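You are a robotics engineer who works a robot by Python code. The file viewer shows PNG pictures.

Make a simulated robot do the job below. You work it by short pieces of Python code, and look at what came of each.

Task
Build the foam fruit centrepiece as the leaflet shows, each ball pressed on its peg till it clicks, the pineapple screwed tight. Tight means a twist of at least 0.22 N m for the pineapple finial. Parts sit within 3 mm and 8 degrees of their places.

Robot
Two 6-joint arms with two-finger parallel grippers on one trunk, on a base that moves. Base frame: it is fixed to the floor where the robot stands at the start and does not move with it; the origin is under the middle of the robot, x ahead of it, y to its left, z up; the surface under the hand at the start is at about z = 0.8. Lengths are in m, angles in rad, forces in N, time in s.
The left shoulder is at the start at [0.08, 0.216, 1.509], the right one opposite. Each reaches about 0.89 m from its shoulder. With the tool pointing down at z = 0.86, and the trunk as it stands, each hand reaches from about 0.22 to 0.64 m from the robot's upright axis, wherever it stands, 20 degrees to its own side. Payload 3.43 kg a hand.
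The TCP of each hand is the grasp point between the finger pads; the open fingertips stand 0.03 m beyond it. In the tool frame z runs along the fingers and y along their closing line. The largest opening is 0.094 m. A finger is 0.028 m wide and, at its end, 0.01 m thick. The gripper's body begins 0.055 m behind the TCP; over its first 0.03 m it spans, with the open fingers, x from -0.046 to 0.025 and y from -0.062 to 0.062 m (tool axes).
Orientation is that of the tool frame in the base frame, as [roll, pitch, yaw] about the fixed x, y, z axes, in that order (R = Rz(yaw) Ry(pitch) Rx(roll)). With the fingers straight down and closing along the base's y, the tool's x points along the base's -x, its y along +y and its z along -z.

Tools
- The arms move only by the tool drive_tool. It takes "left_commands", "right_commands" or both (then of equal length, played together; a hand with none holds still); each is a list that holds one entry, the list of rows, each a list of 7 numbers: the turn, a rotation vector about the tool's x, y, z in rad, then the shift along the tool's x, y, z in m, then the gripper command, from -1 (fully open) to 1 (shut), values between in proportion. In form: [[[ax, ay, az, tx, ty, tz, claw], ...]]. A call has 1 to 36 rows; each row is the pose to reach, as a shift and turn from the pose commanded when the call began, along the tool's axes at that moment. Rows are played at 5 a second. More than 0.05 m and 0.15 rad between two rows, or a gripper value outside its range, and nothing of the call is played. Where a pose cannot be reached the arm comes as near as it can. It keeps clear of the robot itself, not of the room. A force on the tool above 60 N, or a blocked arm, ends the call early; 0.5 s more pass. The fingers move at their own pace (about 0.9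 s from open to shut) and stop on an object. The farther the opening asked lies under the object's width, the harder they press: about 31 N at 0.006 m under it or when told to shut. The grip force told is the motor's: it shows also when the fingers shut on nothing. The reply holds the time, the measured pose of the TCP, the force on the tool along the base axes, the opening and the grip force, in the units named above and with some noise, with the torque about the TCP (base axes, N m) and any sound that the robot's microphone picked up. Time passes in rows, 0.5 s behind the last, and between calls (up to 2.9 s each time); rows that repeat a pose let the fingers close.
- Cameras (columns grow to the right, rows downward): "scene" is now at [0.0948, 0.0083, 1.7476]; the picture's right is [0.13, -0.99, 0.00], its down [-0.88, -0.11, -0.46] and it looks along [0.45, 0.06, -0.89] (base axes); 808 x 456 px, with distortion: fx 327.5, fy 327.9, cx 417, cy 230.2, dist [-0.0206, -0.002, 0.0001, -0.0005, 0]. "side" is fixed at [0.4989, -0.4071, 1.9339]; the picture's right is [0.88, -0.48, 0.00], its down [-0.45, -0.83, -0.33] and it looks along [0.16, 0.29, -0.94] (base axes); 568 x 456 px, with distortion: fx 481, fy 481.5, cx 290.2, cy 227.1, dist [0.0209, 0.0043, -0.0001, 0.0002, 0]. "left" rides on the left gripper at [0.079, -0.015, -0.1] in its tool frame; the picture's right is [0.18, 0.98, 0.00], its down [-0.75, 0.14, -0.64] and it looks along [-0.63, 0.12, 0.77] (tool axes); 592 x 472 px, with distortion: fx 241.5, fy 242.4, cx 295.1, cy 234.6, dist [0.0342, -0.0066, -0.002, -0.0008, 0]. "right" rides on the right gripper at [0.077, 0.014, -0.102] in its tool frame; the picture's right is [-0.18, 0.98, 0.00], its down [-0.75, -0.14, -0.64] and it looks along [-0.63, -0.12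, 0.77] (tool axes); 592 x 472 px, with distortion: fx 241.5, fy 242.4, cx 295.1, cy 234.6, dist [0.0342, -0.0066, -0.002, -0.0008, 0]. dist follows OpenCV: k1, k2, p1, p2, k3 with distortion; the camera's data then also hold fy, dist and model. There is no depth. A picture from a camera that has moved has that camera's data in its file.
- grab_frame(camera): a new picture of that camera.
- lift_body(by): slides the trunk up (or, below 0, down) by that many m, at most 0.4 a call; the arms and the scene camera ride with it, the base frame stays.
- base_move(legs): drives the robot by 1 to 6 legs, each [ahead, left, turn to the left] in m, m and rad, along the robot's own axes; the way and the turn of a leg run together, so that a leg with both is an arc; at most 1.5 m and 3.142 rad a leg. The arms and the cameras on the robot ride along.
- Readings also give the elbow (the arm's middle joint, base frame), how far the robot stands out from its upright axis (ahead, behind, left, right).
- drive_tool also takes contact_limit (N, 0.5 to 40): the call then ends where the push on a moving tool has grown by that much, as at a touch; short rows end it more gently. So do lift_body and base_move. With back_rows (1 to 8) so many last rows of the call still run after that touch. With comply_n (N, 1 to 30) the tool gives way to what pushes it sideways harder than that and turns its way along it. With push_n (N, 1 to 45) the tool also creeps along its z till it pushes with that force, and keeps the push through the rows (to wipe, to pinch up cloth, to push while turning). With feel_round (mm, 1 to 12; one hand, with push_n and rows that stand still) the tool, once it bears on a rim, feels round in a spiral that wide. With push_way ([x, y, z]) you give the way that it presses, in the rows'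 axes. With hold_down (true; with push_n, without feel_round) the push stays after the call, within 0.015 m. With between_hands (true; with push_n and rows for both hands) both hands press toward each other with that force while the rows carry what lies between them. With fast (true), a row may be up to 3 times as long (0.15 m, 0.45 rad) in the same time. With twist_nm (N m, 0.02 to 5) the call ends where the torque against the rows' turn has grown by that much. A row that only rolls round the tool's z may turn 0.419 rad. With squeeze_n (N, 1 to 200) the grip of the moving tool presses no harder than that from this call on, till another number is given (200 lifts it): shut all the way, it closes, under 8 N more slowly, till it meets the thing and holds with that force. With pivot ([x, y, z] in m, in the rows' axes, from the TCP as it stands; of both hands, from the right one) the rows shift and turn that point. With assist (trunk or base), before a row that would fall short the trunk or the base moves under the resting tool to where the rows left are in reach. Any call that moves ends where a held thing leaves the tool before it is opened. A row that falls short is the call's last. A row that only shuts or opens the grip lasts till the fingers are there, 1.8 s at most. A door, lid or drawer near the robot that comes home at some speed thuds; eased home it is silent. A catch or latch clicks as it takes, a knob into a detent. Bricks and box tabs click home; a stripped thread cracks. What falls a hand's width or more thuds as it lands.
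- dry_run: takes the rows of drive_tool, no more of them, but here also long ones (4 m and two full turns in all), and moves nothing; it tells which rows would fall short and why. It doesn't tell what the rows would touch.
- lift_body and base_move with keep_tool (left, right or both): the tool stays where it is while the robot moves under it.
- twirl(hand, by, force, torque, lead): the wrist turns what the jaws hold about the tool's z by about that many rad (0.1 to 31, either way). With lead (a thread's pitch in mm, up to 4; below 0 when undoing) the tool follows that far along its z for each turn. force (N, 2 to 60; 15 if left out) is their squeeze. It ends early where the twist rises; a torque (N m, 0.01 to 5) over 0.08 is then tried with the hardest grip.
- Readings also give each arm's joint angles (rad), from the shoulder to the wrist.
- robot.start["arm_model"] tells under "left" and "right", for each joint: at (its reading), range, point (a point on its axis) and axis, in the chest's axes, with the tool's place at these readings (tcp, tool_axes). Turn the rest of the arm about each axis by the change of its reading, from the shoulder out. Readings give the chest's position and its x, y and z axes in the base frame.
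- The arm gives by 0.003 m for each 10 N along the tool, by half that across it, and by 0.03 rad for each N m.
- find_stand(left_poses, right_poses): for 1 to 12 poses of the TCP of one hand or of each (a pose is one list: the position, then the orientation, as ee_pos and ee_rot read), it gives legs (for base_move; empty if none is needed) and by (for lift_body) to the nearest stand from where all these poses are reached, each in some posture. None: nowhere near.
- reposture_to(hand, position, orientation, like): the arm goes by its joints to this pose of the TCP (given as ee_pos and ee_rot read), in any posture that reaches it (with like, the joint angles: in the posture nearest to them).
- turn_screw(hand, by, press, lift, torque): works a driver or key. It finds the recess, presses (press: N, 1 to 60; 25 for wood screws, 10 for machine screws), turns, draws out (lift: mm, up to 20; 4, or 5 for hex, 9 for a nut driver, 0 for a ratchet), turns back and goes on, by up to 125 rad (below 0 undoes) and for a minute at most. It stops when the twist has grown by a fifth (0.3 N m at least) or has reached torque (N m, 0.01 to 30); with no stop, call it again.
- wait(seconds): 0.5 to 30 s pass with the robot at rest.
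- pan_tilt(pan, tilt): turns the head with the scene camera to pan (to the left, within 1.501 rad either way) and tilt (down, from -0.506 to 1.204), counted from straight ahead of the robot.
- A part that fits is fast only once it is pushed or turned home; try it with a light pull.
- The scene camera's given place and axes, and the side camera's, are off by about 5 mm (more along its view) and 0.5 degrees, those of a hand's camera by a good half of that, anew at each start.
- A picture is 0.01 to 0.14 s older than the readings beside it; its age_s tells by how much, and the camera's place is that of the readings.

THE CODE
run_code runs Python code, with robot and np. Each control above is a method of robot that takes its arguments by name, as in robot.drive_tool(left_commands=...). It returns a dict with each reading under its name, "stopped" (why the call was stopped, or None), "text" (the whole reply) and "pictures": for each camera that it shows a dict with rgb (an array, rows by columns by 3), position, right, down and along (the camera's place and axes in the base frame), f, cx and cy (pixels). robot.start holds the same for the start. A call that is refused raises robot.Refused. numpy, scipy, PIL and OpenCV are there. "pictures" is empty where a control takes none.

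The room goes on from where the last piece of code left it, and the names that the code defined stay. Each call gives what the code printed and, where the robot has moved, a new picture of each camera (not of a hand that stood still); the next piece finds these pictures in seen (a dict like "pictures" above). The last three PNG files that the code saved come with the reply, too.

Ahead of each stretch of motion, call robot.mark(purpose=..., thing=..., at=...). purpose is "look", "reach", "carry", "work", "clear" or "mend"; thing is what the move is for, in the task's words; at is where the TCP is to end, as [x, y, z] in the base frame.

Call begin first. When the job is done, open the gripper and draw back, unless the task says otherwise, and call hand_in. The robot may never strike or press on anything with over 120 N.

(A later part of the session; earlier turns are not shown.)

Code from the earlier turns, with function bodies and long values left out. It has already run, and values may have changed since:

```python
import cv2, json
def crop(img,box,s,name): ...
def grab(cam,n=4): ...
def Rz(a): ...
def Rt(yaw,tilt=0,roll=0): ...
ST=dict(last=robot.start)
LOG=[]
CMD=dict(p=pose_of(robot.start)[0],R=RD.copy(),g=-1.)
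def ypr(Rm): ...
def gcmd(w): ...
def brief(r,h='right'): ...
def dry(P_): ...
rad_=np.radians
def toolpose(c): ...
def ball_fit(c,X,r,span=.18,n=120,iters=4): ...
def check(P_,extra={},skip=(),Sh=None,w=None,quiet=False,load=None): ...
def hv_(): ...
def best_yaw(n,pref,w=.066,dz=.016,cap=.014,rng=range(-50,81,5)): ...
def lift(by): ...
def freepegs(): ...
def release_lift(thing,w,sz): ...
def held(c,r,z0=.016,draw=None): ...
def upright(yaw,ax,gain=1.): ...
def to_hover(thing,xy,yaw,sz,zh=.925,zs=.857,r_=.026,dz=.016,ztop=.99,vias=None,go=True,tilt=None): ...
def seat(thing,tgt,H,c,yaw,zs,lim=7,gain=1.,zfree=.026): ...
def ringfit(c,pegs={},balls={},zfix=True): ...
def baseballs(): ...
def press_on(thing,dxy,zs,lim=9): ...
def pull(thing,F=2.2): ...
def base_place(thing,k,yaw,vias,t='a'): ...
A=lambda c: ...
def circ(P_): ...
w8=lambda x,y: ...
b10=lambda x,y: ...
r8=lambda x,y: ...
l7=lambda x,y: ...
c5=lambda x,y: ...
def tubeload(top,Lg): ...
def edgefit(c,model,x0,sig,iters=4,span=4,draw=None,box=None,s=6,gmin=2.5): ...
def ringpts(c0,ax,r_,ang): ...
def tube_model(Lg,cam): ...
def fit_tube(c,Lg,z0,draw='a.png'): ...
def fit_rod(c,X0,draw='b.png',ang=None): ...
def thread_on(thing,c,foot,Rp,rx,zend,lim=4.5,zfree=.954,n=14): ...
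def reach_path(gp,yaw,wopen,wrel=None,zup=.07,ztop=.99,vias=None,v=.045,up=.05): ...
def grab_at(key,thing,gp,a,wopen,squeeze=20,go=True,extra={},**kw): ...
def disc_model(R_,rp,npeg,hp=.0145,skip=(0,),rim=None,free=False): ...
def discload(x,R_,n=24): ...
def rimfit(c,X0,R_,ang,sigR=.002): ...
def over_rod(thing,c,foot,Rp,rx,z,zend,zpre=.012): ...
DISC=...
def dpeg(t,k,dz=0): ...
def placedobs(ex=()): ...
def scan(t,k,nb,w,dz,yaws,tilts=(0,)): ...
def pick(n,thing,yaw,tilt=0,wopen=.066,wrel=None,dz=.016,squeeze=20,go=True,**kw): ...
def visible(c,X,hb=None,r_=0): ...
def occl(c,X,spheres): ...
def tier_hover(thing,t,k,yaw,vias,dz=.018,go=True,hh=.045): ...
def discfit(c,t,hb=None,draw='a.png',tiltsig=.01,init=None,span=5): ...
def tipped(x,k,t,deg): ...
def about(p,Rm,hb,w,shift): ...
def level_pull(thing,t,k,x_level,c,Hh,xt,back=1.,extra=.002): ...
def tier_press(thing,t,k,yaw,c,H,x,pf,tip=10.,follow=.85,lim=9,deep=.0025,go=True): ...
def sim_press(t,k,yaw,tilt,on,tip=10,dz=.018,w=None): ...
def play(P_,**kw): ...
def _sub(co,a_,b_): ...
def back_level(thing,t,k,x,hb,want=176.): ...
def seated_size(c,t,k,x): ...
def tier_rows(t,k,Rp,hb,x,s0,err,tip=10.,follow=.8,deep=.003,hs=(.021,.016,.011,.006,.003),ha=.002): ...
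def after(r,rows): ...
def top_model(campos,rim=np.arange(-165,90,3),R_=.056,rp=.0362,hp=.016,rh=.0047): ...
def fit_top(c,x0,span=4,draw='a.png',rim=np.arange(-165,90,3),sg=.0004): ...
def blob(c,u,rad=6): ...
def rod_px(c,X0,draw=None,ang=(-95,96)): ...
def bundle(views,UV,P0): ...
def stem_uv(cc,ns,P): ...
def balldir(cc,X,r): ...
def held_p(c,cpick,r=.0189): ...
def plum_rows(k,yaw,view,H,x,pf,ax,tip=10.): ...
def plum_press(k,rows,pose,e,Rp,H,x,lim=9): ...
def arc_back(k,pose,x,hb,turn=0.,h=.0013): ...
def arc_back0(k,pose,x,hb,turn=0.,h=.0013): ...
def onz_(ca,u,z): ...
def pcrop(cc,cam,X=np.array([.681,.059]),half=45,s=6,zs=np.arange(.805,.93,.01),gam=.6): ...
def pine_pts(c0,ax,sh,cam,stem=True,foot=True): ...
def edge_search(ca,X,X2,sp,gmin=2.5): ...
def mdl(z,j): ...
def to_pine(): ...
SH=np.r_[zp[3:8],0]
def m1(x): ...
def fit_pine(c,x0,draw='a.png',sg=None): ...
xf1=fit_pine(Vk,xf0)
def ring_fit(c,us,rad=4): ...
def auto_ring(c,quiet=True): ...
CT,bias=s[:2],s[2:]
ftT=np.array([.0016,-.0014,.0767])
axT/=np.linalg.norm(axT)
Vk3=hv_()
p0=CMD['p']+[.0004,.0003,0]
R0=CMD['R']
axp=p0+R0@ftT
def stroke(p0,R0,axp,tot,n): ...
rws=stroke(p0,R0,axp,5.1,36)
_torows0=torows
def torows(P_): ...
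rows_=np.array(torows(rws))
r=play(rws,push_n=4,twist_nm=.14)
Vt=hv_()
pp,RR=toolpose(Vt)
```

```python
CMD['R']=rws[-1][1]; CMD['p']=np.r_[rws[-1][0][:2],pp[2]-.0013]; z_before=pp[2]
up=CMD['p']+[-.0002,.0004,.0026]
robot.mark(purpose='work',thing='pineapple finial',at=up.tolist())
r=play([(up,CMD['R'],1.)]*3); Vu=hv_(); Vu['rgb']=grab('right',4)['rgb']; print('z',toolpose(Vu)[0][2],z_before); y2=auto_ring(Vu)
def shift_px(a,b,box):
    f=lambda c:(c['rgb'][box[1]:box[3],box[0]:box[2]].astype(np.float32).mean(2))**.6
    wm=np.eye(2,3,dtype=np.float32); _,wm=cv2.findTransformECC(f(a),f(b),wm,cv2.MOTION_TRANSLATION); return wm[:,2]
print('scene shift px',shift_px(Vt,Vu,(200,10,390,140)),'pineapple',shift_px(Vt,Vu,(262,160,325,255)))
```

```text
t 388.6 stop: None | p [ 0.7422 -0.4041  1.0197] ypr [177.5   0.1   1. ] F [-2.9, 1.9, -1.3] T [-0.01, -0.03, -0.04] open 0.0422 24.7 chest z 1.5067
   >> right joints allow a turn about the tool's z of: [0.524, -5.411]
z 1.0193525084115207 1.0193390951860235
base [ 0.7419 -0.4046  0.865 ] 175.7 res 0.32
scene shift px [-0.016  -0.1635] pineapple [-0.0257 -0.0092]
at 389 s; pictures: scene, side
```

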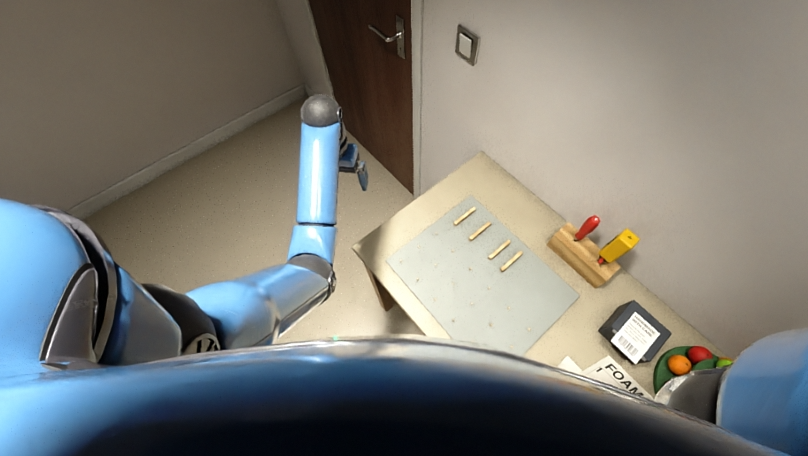

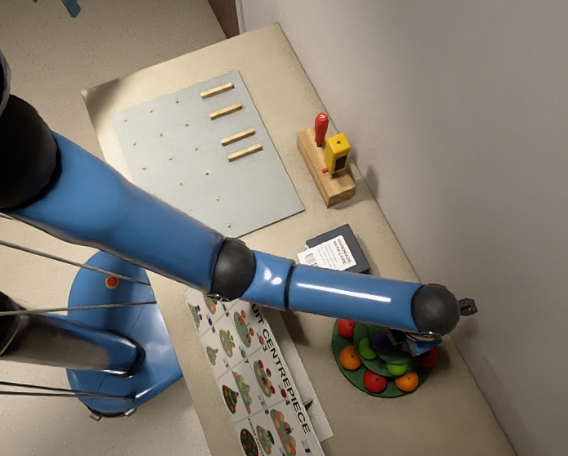

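```python
pc=np.r_[.7432,-.4052,CMD['p'][2]-.0008]; yaw0=rad_(110)-5.1; go=gcmd(.054)
def roll_rows(p,y0,y1,g,step=.4):
    for n in range(2,40):
        w=np.ones(n); w[0]=.45; w[-1]=.35
        if n>4: w[1]=.8; w[-2]=.7
        if abs(y1-y0)/w.sum()<=step: break
    return [(p,Rt(y0+(y1-y0)*s),g) for s in np.cumsum(w)/w.sum()]
rws=[(CMD['p']-[0,0,.0005],CMD['R'],go),(pc,Rt(yaw0),go)]+roll_rows(pc,yaw0,rad_(112),go)
robot.mark(purpose='work',thing='pineapple finial',at=pc.tolist())
r=play(rws)
Vw=hv_(); Vw['rgb']=grab('right',4)['rgb']; pp,RR=toolpose(Vw); y=auto_ring(Vw); print('TCP',pp,'rod true',y[:2]+[.0001,-.0003]-RR[:2,:2]@bias)
xf4=fit_pine(Vw,[-.002,0,.0767,0,0,.011])
crop((255*(Vw['rgb']/255.)**.6).astype(np.uint8),(170,0,430,280),4,'b.png')
```

```text
t 392.9 stop: None | p [ 0.7444 -0.4048  1.0192] ypr [112.2  -0.2   0.1] F [-0.4, -1.2, 0.1] T [-0.01, 0.0, 0.0] open 0.0543 0.1 chest z 1.5067
   >> right joints allow a turn about the tool's z of: [5.585, -0.175]
base [ 0.7428 -0.4028  0.8642] 175.8 res 0.66
TCP [ 0.7444 -0.4054  1.0182] rod true [ 0.7436 -0.4048]
  edges 37 of 40 inl 33 mad 0.26
  foot [-5.1 -0.  76.7] lean [3.3 0.3] rs 0.0120
at 393 s; pictures: scene, right, side, a.png, b.png
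```

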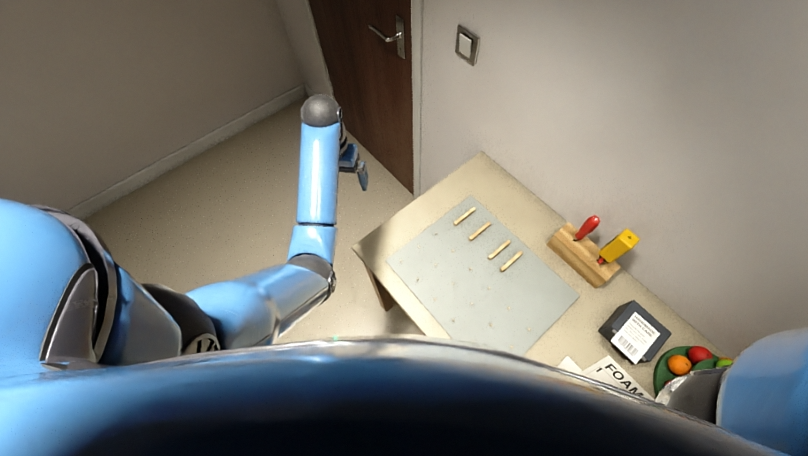

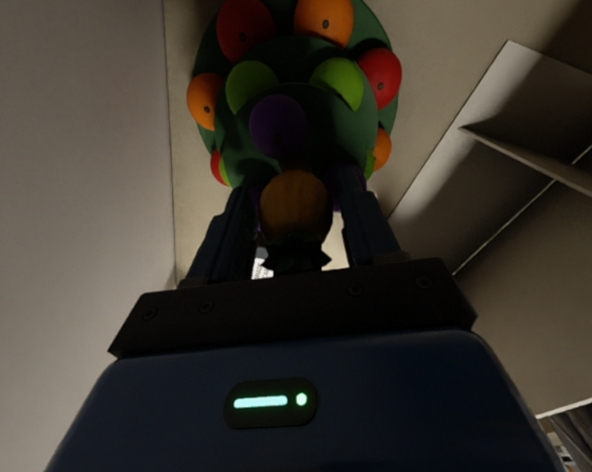

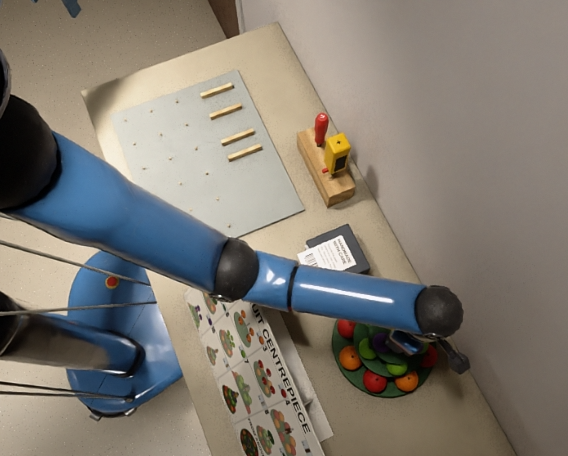

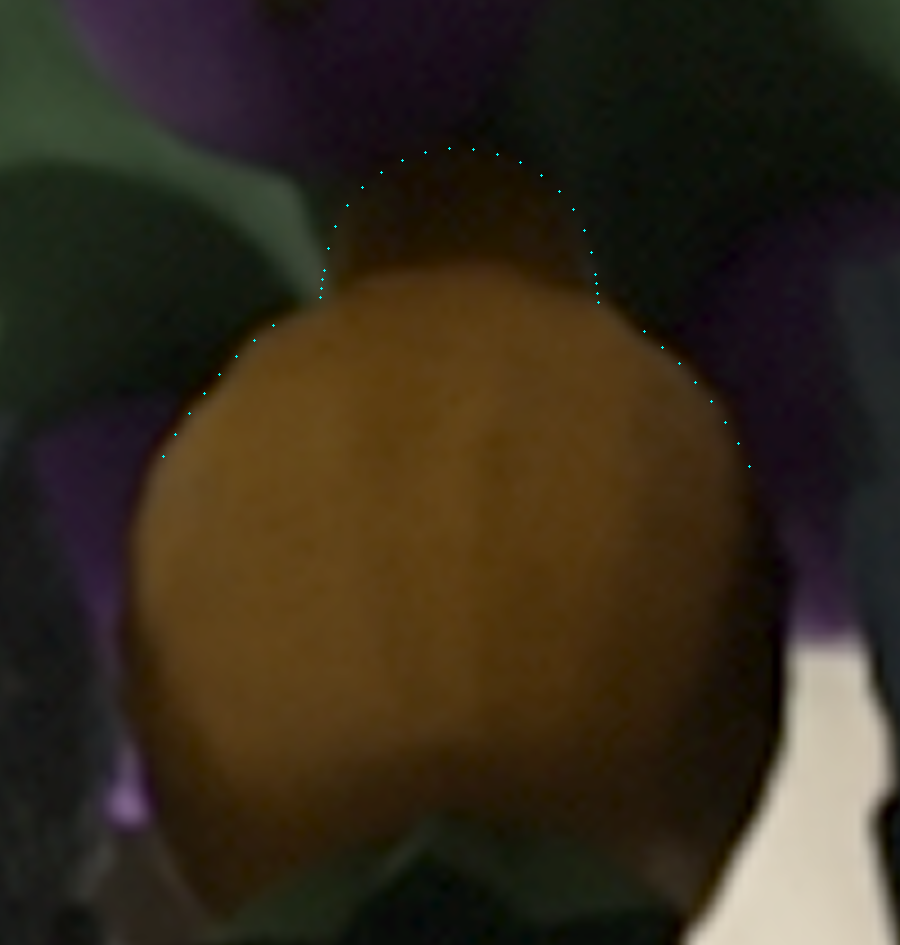

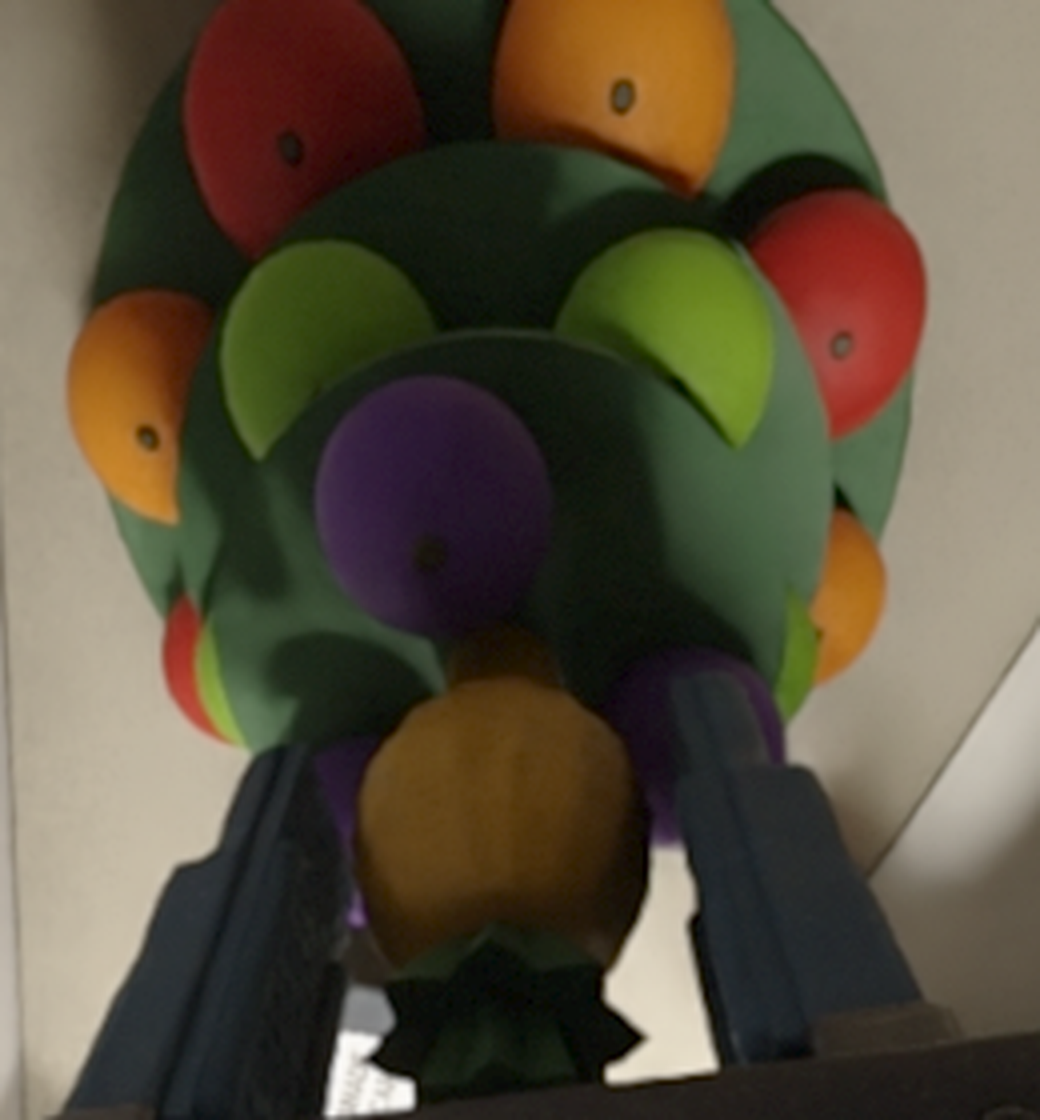

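```python
pc=CMD['p']+[-.0007,.0003,0]
robot.mark(purpose='work',thing='pineapple finial',at=(pc-[0,0,.0045]).tolist())
r=play([(pc,CMD['R'],gcmd(.050))])
r=robot.twirl(hand='right',by=31,force=7,lead=1.25); ST['last']=r; LOG.append(r); print(r['text'])
Vx=hv_(); Vx['rgb']=grab('right',4)['rgb']; pp,RR=toolpose(Vx); y=auto_ring(Vx); print('TCP',pp,np.degrees(ypr(RR)))
crop((255*(Vx['rgb']/255.)**.6).astype(np.uint8),(170,0,430,280),4,'b.png')
```

```text
t 393.7 stop: None | p [ 0.7434 -0.4054  1.0179] ypr [112.1  -0.2   0.2] F [0.9, 0.1, 0.1] T [0.02, 0.03, 0.01] open 0.0503 0.0 chest z 1.5067
   >> right joints allow a turn about the tool's z of: [5.585, -0.175]
clock: 458.7
left_ee_pos: [0.4389, 0.6008, 1.0785]
left_ee_rot: [-3.14, -0.001, -2.494]
left_force: [0.1, 0.0, -1.1]
left_mean force: [-0.13, 0.12, 0.25]
left_torque: [-0.03, -0.02, 0.0]
left_opening: 0.0939
left_grip_force: 0.1
left_joint angles: [0.091, 0.374, 0.0, 1.632, 0.0, -2.005, -0.091]
left_elbow: [0.215, 0.3951, 1.1814]
right_ee_pos: [0.7446, -0.4037, 1.0141]
right_ee_rot: [-3.135, 0.003, -0.149]
right_force: [-0.2, -0.4, 0.2]
right_mean force: [0.06, 0.12, 0.07]
right_torque: [-0.02, -0.01, -0.02]
right_opening: 0.0649
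right_grip_force: 0.0
right_joint angles: [1.372, 0.492, 0.0, 1.236, 0.007, -1.735, 2.566]
right_elbow: [0.5064, -0.1972, 1.206]
trunk travel left (down, up): [-0.839, 0.001]
robot x, y, heading: [0.1604, 0.0655, 0.645]
stands out: [0.595, 0.368, 0.381, 0.82]
chest position: [0.1591, 0.0637, 1.5067]
chest axes: [[0.7977, 0.6031, -0.0002], [-0.6031, 0.7977, 0.0001], [0.0002, 0.0, 1.0]]
head pan, tilt: [0.129, 1.098]
fingers rolled: 20.944
strokes: 7
base [ 0.7419 -0.404   0.8646] 175.5 res 0.44
TCP [ 0.7441 -0.4043  1.0134] [171.468    0.1475  -0.4629]
at 459 s; pictures: scene, right, side, b.png
```

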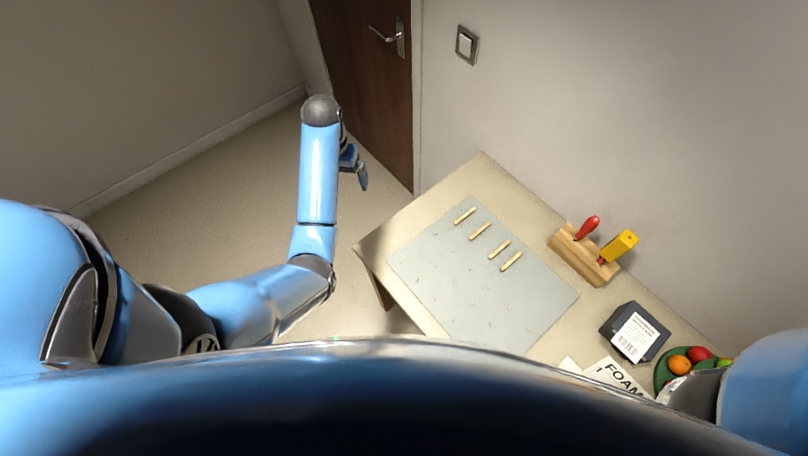

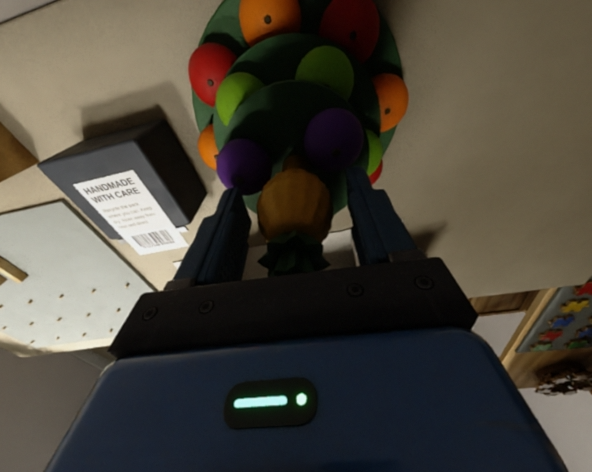

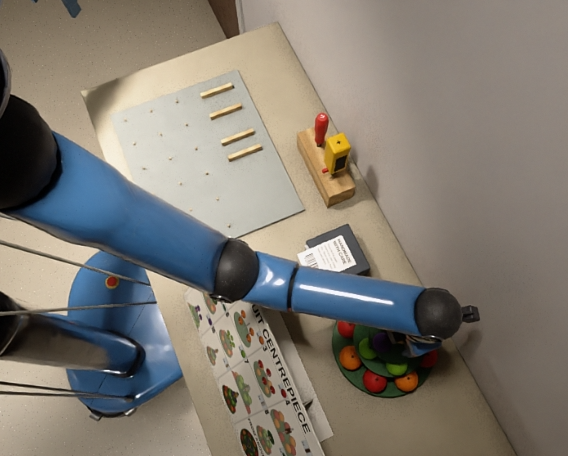

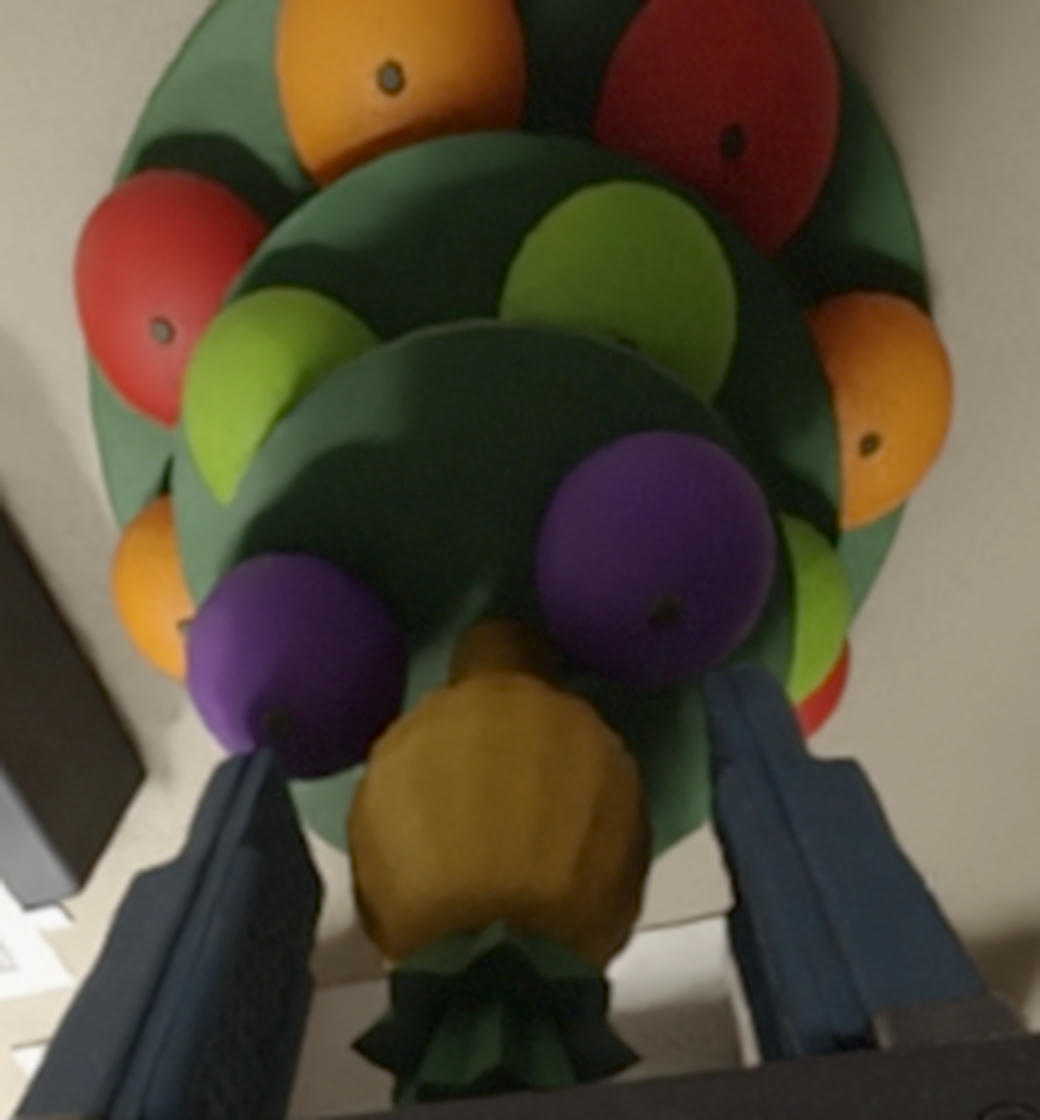

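```python
print(r.keys(), r['stopped'])
def tiers(c,bx=None):
    ca=A(c); bx=auto_ring(c) if bx is None else bx; o={}
    for t,z,r_ in (('l',.9018,.0218),('p',.9563,.0188)):
        for k in range(DISC[t]['n']):
            X=dpeg(t,k,0); X[:2]+=bx[:2]-DISC[t]['c']; X[2]=z
            if not visible(ca,X[None])[0]: continue
            try: d,al,pts,inl=ball_fit(ca,X,r_,span=.12)
            except Exception: continue
            if inl.sum()<45: continue
            Y=ca['position']+d*(z+bx[2]-.865-ca['position'][2])/d[2]; print(' ',t,k,inl.sum(),'turn %.1f'%((np.degrees(np.arctan2(Y[1]-bx[1],Y[0]-bx[0]))-360/DISC[t]['n']*k)%360),'r %.4f'%np.hypot(*(Y[:2]-bx[:2])),'z by size %.4f'%(ca['position']+d*r_/np.sin(al))[2])
DISC['p']['th']=rad_(177); DISC['l']['th']=rad_(175)
for cc in (Vt,Vx): tiers(cc)
def bulb_z(c,bx,draw):
    ca=A(c)
    def m(x):
        X,X2,tg=pine_pts(np.r_[bx[0]+x[1],bx[1]+x[2],x[0]],np.array([0,0,1.]),SH*[1.06,1,1,1,1,1],ca['position']); idx=np.arange(len(X)); keep=(tg==1)|((tg==2)&((idx-36)%24<(8 if c['grip'] else 24))); return X[keep],X2[keep]
    x=edgefit(ca,m,[toolpose(c)[0][2]-.076,0,0],[.005,.0002,.0002],span=4,draw=draw,box=(245,140,345,255),s=7); print('foot z rel. base',x[0]-(bx[2]-.865),x[1:]*1000)
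for cc,gr,dr in ((Vk3,1,None),(Vt,1,None),(Vw,0,'a.png'),(Vx,0,'b.png')):
    cc['grip']=gr; bulb_z(cc,auto_ring(cc),dr)
```

```text
dict_keys(['stopped', 'text', 'clock', 'left_ee_pos', 'left_ee_rot', 'left_force', 'left_mean force', 'left_torque', 'left_opening', 'left_grip_force', 'left_joint angles', 'left_elbow', 'right_ee_pos', 'right_ee_rot', 'right_force', 'right_mean force', 'right_torque', 'right_opening', 'right_grip_force', 'right_joint angles', 'right_elbow', 'trunk travel left (down, up)', 'robot x, y, heading', 'stands out', 'chest position', 'chest axes', 'head pan, tilt', 'fingers rolled', 'strokes', 'pictures']) None
base [ 0.7419 -0.4052  0.865 ] 175.7 res 0.38
  l 1 46 turn 174.8 r 0.0532 z by size 0.9135
  l 2 70 turn 174.8 r 0.0544 z by size 0.9032
  l 3 71 turn 175.1 r 0.0539 z by size 0.9050
  l 4 54 turn 174.6 r 0.0538 z by size 0.9043
  p 1 89 turn 178.4 r 0.0361 z by size 0.9609
  p 2 104 turn 178.1 r 0.0368 z by size 0.9587
base [ 0.7419 -0.404   0.8646] 175.5 res 0.44
  l 1 47 turn 174.6 r 0.0545 z by size 0.9040
  l 2 74 turn 174.6 r 0.0543 z by size 0.9025
  l 3 64 turn 174.6 r 0.0542 z by size 0.9008
  p 1 82 turn 178.9 r 0.0364 z by size 0.9576
  p 2 92 turn 177.4 r 0.0370 z by size 0.9572
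base [ 0.7426 -0.4031  0.8649] 175.6 res 0.41
  edges 29 of 32 inl 17 mad 0.52
foot z rel. base 0.9408288533234366 [0.0399 0.0034]
base [ 0.7419 -0.4052  0.865 ] 175.7 res 0.38
  edges 31 of 32 inl 14 mad 0.67
foot z rel. base 0.9399463216555578 [0.0161 0.1113]
base [ 0.7428 -0.4028  0.8642] 175.8 res 0.66
  edges 63 of 64 inl 37 mad 0.49
foot z rel. base 0.9407774317790447 [ 0.2965 -0.0604]
base [ 0.7419 -0.404   0.8646] 175.5 res 0.44
  edges 62 of 64 inl 38 mad 0.40
foot z rel. base 0.9386087768835517 [ 1.7551 -0.269 ]
at 459 s; pictures: a.png, b.png
```

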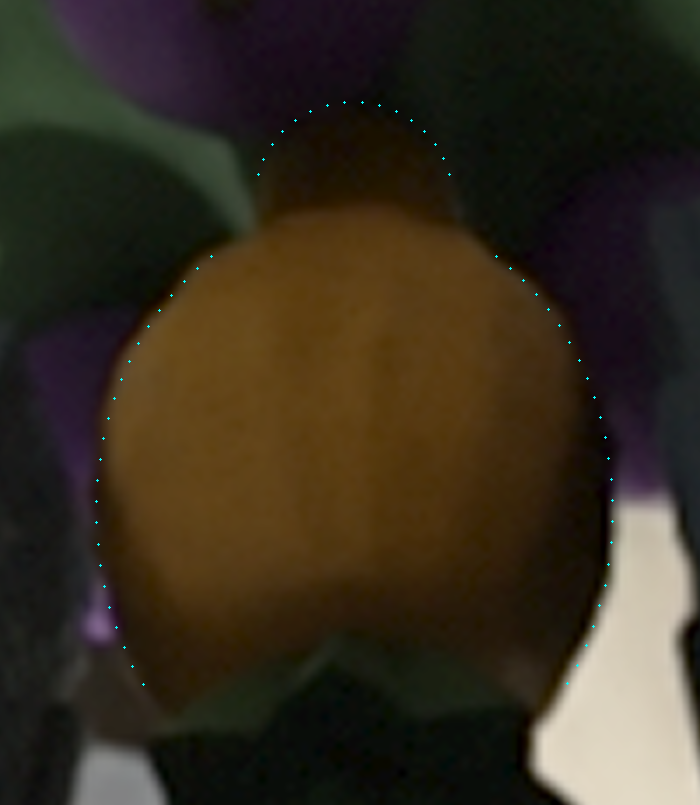

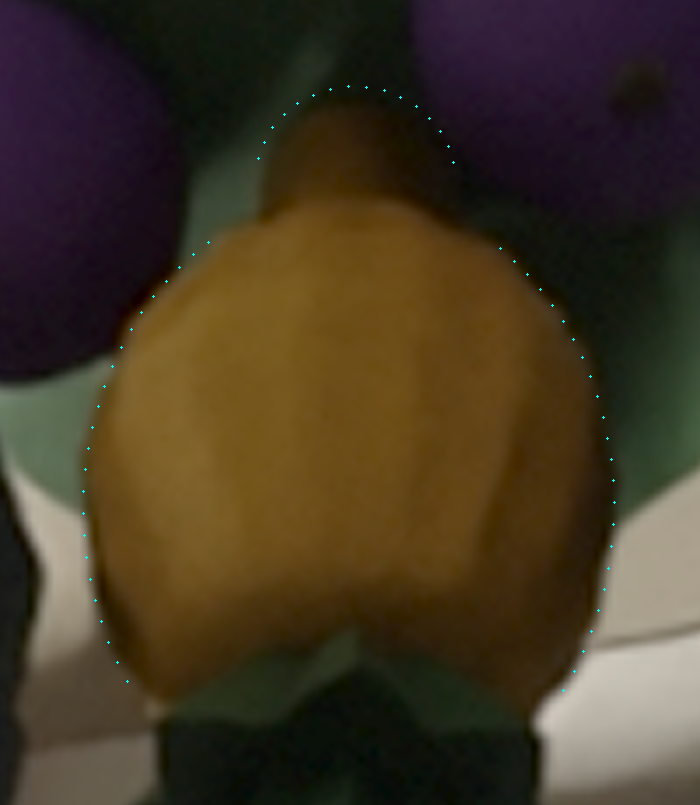

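```python
pc=np.r_[pc[:2],pc[2]-20.944/(2*np.pi)*.00125]; yw=rad_(112-300); CMD['p']=pc.copy(); CMD['R']=Rt(yw); CMD['g']=gcmd(.065); print(pc,pp)
pc2=pc+[0,0,.0005]
rb=roll_rows(pc,yw,rad_(112),0); n=len(rb); rb=[(p_,R_,gcmd(.065+(.051-.065)*min(1,(i+1)/(n-2)))) for i,(p_,R_,_) in enumerate(rb)]
robot.mark(purpose='work',thing='pineapple finial',at=pc.tolist())
r=play(rb+[(pc,rb[-1][1],1.)],squeeze_n=10)
Vy0=hv_(); Vy0['rgb']=grab('right',3)['rgb']
st=[(pc,Rt(rad_(112)-a),1.) for a in np.cumsum(np.r_[.05,np.full(35,.1)])]
r=play(st,push_n=4,twist_nm=.1); print(r['text'][r['text'].find('head pan'):])
Vy=hv_(); Vy['rgb']=grab('right',3)['rgb']; pp,RR=toolpose(Vy); print('TCP',pp,np.degrees(ypr(RR))); tiers(Vy)
print('pineapple shift in hand px',shift_px(Vy0,Vy,(262,160,325,255)))
```

```text
[ 0.7425 -0.4049  1.0157] [ 0.7441 -0.4043  1.0134]
t 463.9 stop: None | p [ 0.7448 -0.4041  1.0138] ypr [111.5   0.7   0. ] F [-0.1, -0.3, 0.0] T [0.02, -0.07, -0.03] open 0.0426 8.5 chest z 1.5068
   >> right joints allow a turn about the tool's z of: [5.585, -0.349]
t 464.7 stop: stopped in row 2 (right hand): the torque grew by the amount asked; the commanded pose is now the measured one | p [ 0.7436 -0.4065  1.013 ] ypr [110.5   0.2  -0.2] F [-0.4, -0.2, 0.0] T [0.0, 0.05, -0.11] open 0.0427 8.9 chest z 1.5069
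   >> right joints allow a turn about the tool's z of: [5.585, -0.349] | stopped in row 2 (right hand): the torque grew by the amount asked; the commanded pose is now the measured one
head pan, tilt: [0.129, 1.098]
stopped in row 2 (right hand): the torque grew by the amount asked; the commanded pose is now the measured one
TCP [ 0.7432 -0.4059  1.0134] [110.4418   0.2133  -0.1831]
base [ 0.7421 -0.4032  0.8645] 175.6 res 0.49
  l 1 68 turn 174.9 r 0.0548 z by size 0.9015
  l 2 63 turn 174.5 r 0.0545 z by size 0.9025
  l 3 50 turn 175.0 r 0.0546 z by size 0.8987
  p 1 87 turn 179.4 r 0.0364 z by size 0.9580
pineapple shift in hand px [0.0319 0.1127]
at 465 s; pictures: scene, right, side
```

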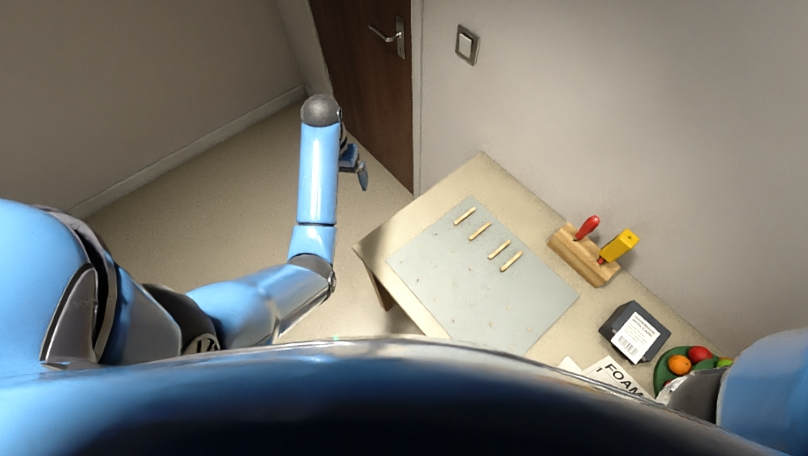

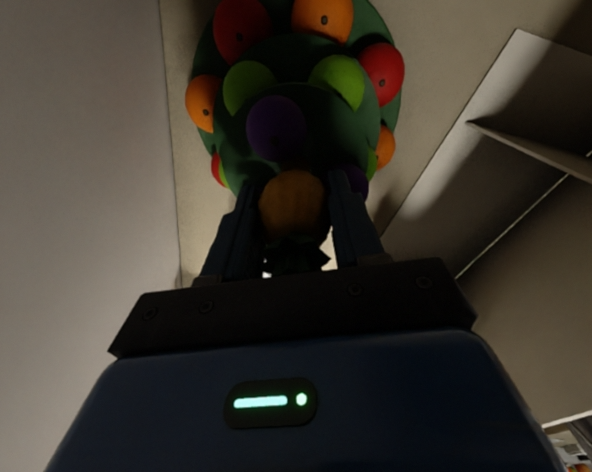

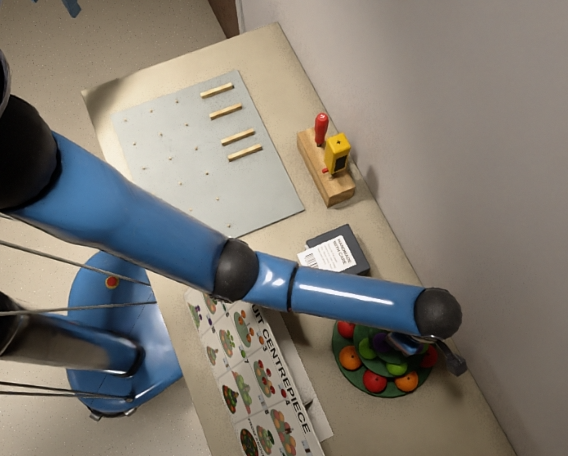

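```python
CMD['p']=pp.copy(); CMD['R']=RR.copy(); CMD['g']=1.
robot.mark(purpose='work',thing='pineapple finial',at=pp.tolist())
def rollcmd(angles,**kw):
    r=robot.drive_tool(right_commands=[[[0.,0.,float(a),0.,0.,0.,1.] for a in angles]],**kw); ST['last']=r; LOG.append(r); brief(r); return r
r=rollcmd([0,.003,.006,.008,.008,.008,.008],squeeze_n=200,push_n=12,hold_down=True)
print({k:v for k,v in r.items() if 'right' in k and ('force' in k or 'torque' in k)})
Vz0=hv_(); Vz0['rgb']=grab('right',4)['rgb']; print(toolpose(Vz0)[0],np.degrees(ypr(toolpose(Vz0)[1]))); print('pineapple shift in hand px',shift_px(Vy,Vz0,(262,160,325,255)))
```

```text
t 466.3 stop: None | p [ 0.745  -0.4056  1.0126] ypr [110.6  -0.2  -0.3] F [0.3, 0.0, 13.3] T [0.07, 0.09, 0.01] open 0.0423 28.9 chest z 1.5063
   >> right joints allow a turn about the tool's z of: [5.585, -0.349]
{'right_force': [0.3, 0.0, 13.3], 'right_mean force': [-0.59, -0.54, 12.35], 'right_torque': [0.07, 0.09, 0.01], 'right_grip_force': 28.9}
[ 0.7439 -0.4056  1.0119] [110.606   -0.157   -0.2736]
pineapple shift in hand px [-0.0892  0.7253]
at 466 s; pictures: scene, side
```

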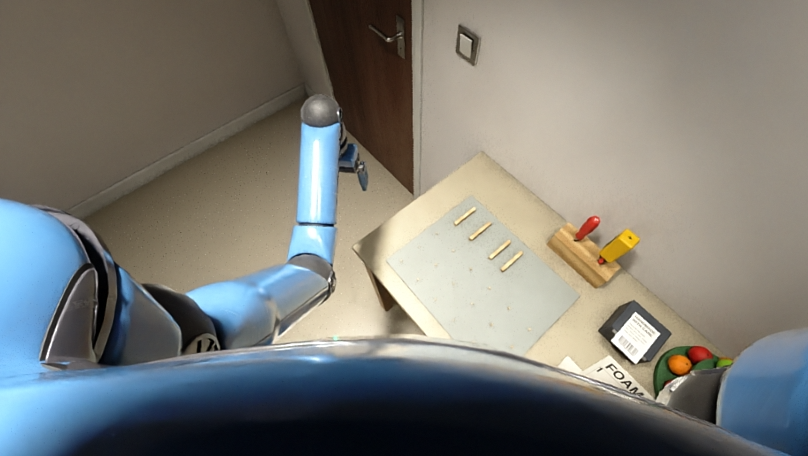

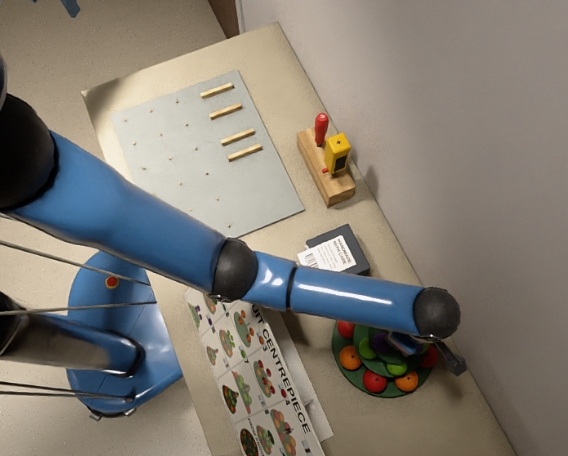

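```python
r=rollcmd(np.arange(1,17)*.008,push_n=12,twist_nm=.28,hold_down=True)
Vz1=hv_(); Vz1['rgb']=grab('right',4)['rgb']; print(toolpose(Vz1)[0],np.degrees(ypr(toolpose(Vz1)[1]))); print('pineapple shift in hand px',shift_px(Vz0,Vz1,(262,160,325,255))); tiers(Vz1)
```

```text
t 468.5 stop: stopped in row 5 (right hand): the torque grew by the amount asked; the commanded pose is now the measured one | p [ 0.745  -0.4056  1.0126] ypr [109.   -0.1  -0.4] F [-0.9, -0.4, 1.5] T [0.03, 0.05, -0.01] open 0.0423 29.3 chest z 1.5073
   >> right joints allow a turn about the tool's z of: [5.585, -0.349] | stopped in row 5 (right hand): the torque grew by the amount asked; the commanded pose is now the measured one
[ 0.7444 -0.4057  1.0127] [108.9907  -0.0706  -0.3735]
pineapple shift in hand px [0.0988 0.0883]
base [ 0.7438 -0.4032  0.8647] 175.6 res 0.41
  l 1 70 turn 174.7 r 0.0547 z by size 0.9021
  l 2 66 turn 174.5 r 0.0542 z by size 0.9030
  l 3 63 turn 177.2 r 0.0543 z by size 0.9081
  p 1 88 turn 179.1 r 0.0362 z by size 0.9577
at 468 s; pictures: scene, side
```

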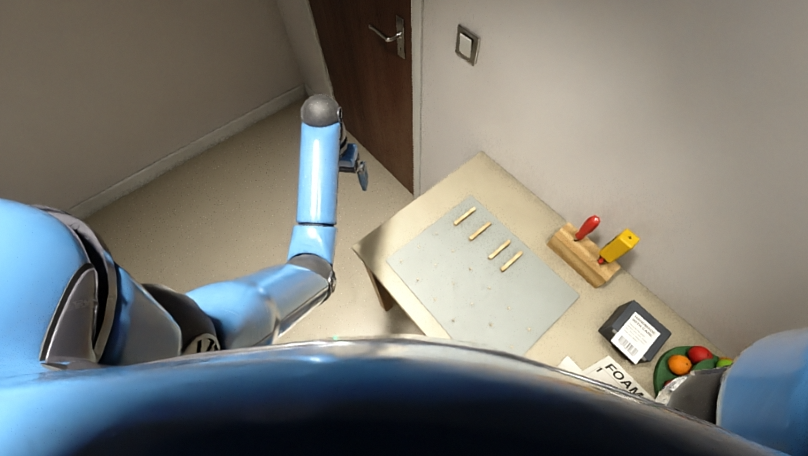

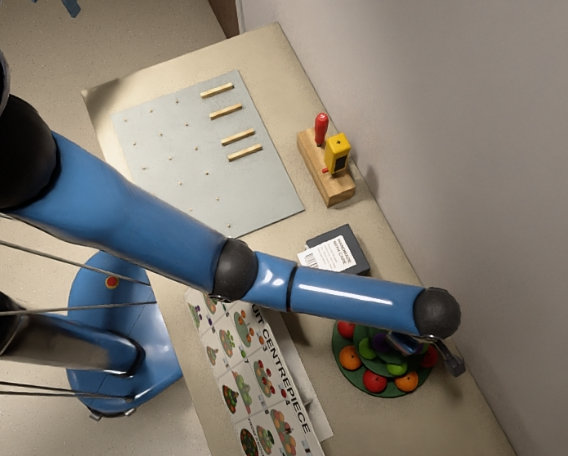

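```python
robot.mark(purpose='work',thing='pineapple finial',at=toolpose(Vz1)[0].tolist())
r=rollcmd([0,0,0,.004,.008,.012,.015,.015,.015],push_n=12,twist_nm=.42,hold_down=True)
T=[r['right_torque'][2]]; Y=[r['right_joint angles'][6]]
if not r['stopped']:
    for _ in range(2):
        w_=robot.wait(seconds=.5); ST['last']=w_; T.append(w_['right_torque'][2]); Y.append(w_['right_joint angles'][6]); print(w_['right_force'],w_['text'][w_['text'].find('head pan'):])
print(T,Y,[l['right_joint angles'][6] for l in LOG[-4:]])
Vz2=hv_(); Vz2['rgb']=grab('right',4)['rgb']; print(toolpose(Vz2)[0],np.degrees(ypr(toolpose(Vz2)[1]))); print('pineapple shift in hand px',shift_px(Vz1,Vz2,(262,160,325,255))); tiers(Vz2)
```

```text
t 470.8 stop: None | p [ 0.745  -0.4056  1.0126] ypr [108.8  -0.2  -0.3] F [-2.8, 2.0, 11.5] T [0.05, 0.07, 0.18] open 0.0423 29.5 chest z 1.506
   >> right joints allow a turn about the tool's z of: [5.585, -0.349]
[-2.3, 1.3, 11.3] head pan, tilt: [0.129, 1.098]
[-2.6, 2.5, 10.7] head pan, tilt: [0.129, 1.098]
[0.18, 0.08, 0.09] [-2.621, -2.621, -2.62] [-2.651, -2.655, -2.627, -2.621]
[ 0.7442 -0.4057  1.0121] [108.7065  -0.2214  -0.3344]
pineapple shift in hand px [ 0.0425 -0.0996]
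base [ 0.7435 -0.403   0.8641] 175.6 res 0.61
  l 1 69 turn 174.8 r 0.0548 z by size 0.9015
  l 2 66 turn 174.3 r 0.0544 z by size 0.9021
  l 3 64 turn 176.8 r 0.0544 z by size 0.9066
  p 1 88 turn 178.9 r 0.0365 z by size 0.9572
at 472 s; pictures: scene, side
```

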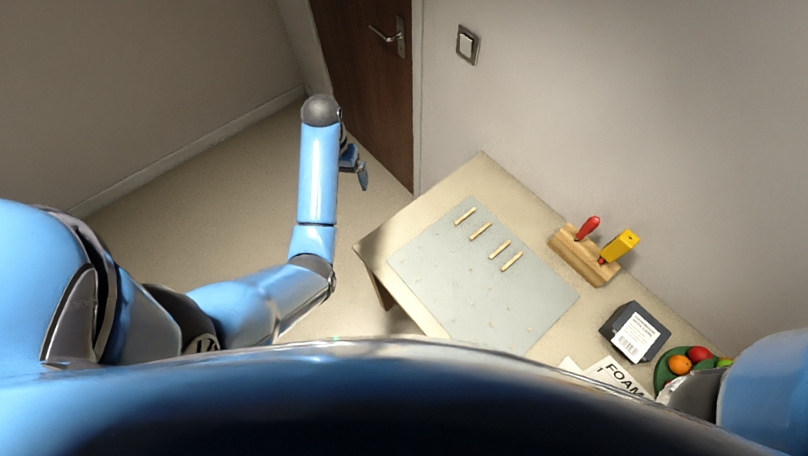

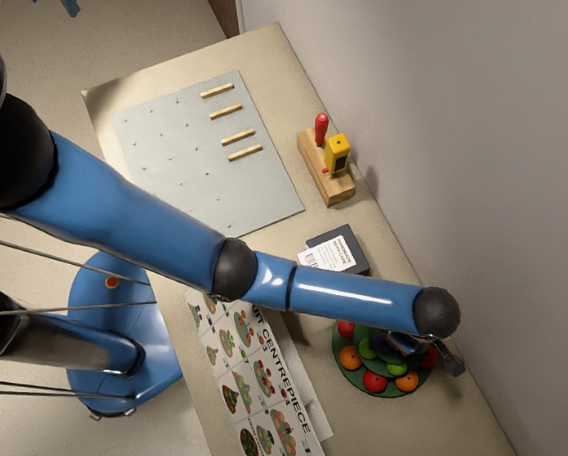

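```python
def step_twist(da,n=3,guard=.34):
    r=rollcmd(list(np.arange(1,n+1)*da/n)+[da],push_n=12,twist_nm=guard,hold_down=True)
    T=[r['right_torque'][2]]; Y=[r['right_joint angles'][6]]
    if not r['stopped']:
        w_=robot.wait(seconds=.5); ST['last']=w_; T.append(w_['right_torque'][2]); Y.append(w_['right_joint angles'][6]); print(w_['right_force'],w_['text'][w_['text'].find('head pan'):])
    print('Tz',T,'q7',Y); return r,T
r,T=step_twist(.02)
Vz3=hv_(); Vz3['rgb']=grab('right',4)['rgb']; print(toolpose(Vz3)[0],np.degrees(ypr(toolpose(Vz3)[1]))); print('pineapple shift in hand px',shift_px(Vz2,Vz3,(262,160,325,255))); tiers(Vz3)
```

```text
t 473.6 stop: None | p [ 0.745  -0.4056  1.0126] ypr [107.6  -0.3  -0.2] F [-2.4, 0.9, 11.3] T [0.01, 0.11, 0.17] open 0.0423 29.2 chest z 1.5061
   >> right joints allow a turn about the tool's z of: [5.585, -0.349]
[-3.0, 1.2, 11.2] head pan, tilt: [0.129, 1.098]
Tz [0.17, 0.16] q7 [-2.601, -2.599]
[ 0.745  -0.4058  1.0116] [107.5024  -0.3686  -0.3017]
pineapple shift in hand px [ 0.3443 -0.0704]
base [ 0.7443 -0.4032  0.8636] 175.5 res 0.76
  l 1 68 turn 174.8 r 0.0550 z by size 0.8997
  l 2 66 turn 174.3 r 0.0543 z by size 0.9023
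  l 3 63 turn 176.1 r 0.0547 z by size 0.9018
  p 1 92 turn 178.9 r 0.0364 z by size 0.9572
at 474 s; pictures: scene, side
```

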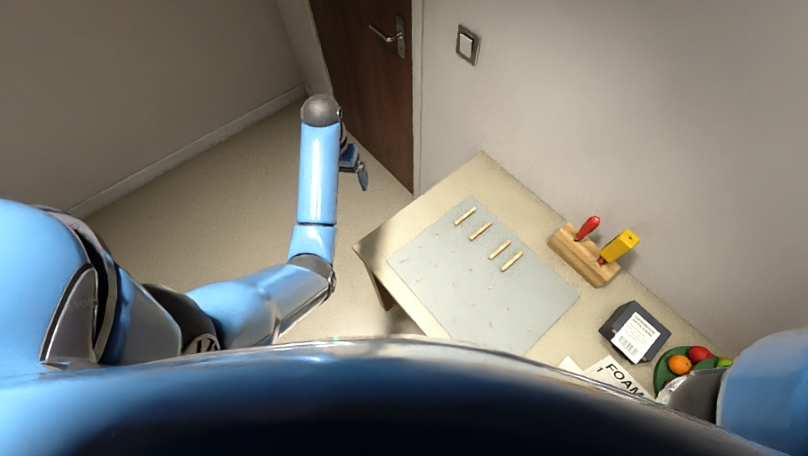

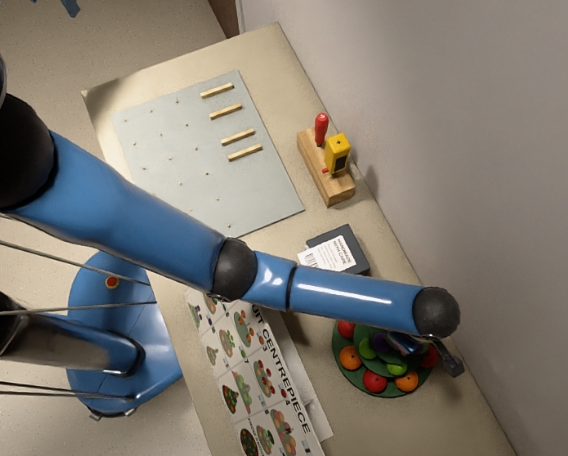

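```python
r,T=step_twist(.10,n=10,guard=.25)
Vz4=hv_(); Vz4['rgb']=grab('right',4)['rgb']; print(toolpose(Vz4)[0],np.degrees(ypr(toolpose(Vz4)[1]))); print('pineapple shift in hand px',shift_px(Vz3,Vz4,(262,160,325,255)),'crown',shift_px(Vz3,Vz4,(262,235,330,268))); tiers(Vz4)
Wd=np.hstack([np.clip(255*(v['rgb'][140:280,240:350]/110.)**.6,0,255).astype(np.uint8) for v in (Vz0,Vz3,Vz4)]); crop(Wd,(0,0,330,140),5,'a.png')
```

```text
t 479.2 stop: stopped in row 11 (right hand): the torque grew by the amount asked; the commanded pose is now the measured one | p [ 0.7452 -0.406   1.0124] ypr [102.3   0.2  -0.3] F [-3.3, 2.5, 4.5] T [0.08, 0.18, 0.02] open 0.0423 29.4 chest z 1.5077
   >> right joints allow a turn about the tool's z of: [5.411, -0.349] | stopped in row 11 (right hand): the torque grew by the amount asked; the commanded pose is now the measured one
Tz [0.02] q7 [-2.51]
[ 0.7445 -0.4059  1.0126] [102.2761   0.1659  -0.274 ]
pineapple shift in hand px [-0.1813 -0.7152] crown [-0.9097 -0.8117]
base [ 0.7441 -0.403   0.8647] 175.5 res 0.49
  l 0 45 turn 175.3 r 0.0553 z by size 0.8967
  l 1 70 turn 174.5 r 0.0547 z by size 0.9020
  l 2 65 turn 174.2 r 0.0541 z by size 0.9036
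  p 1 86 turn 178.7 r 0.0363 z by size 0.9581
at 479 s; pictures: scene, right, side, a.png
```

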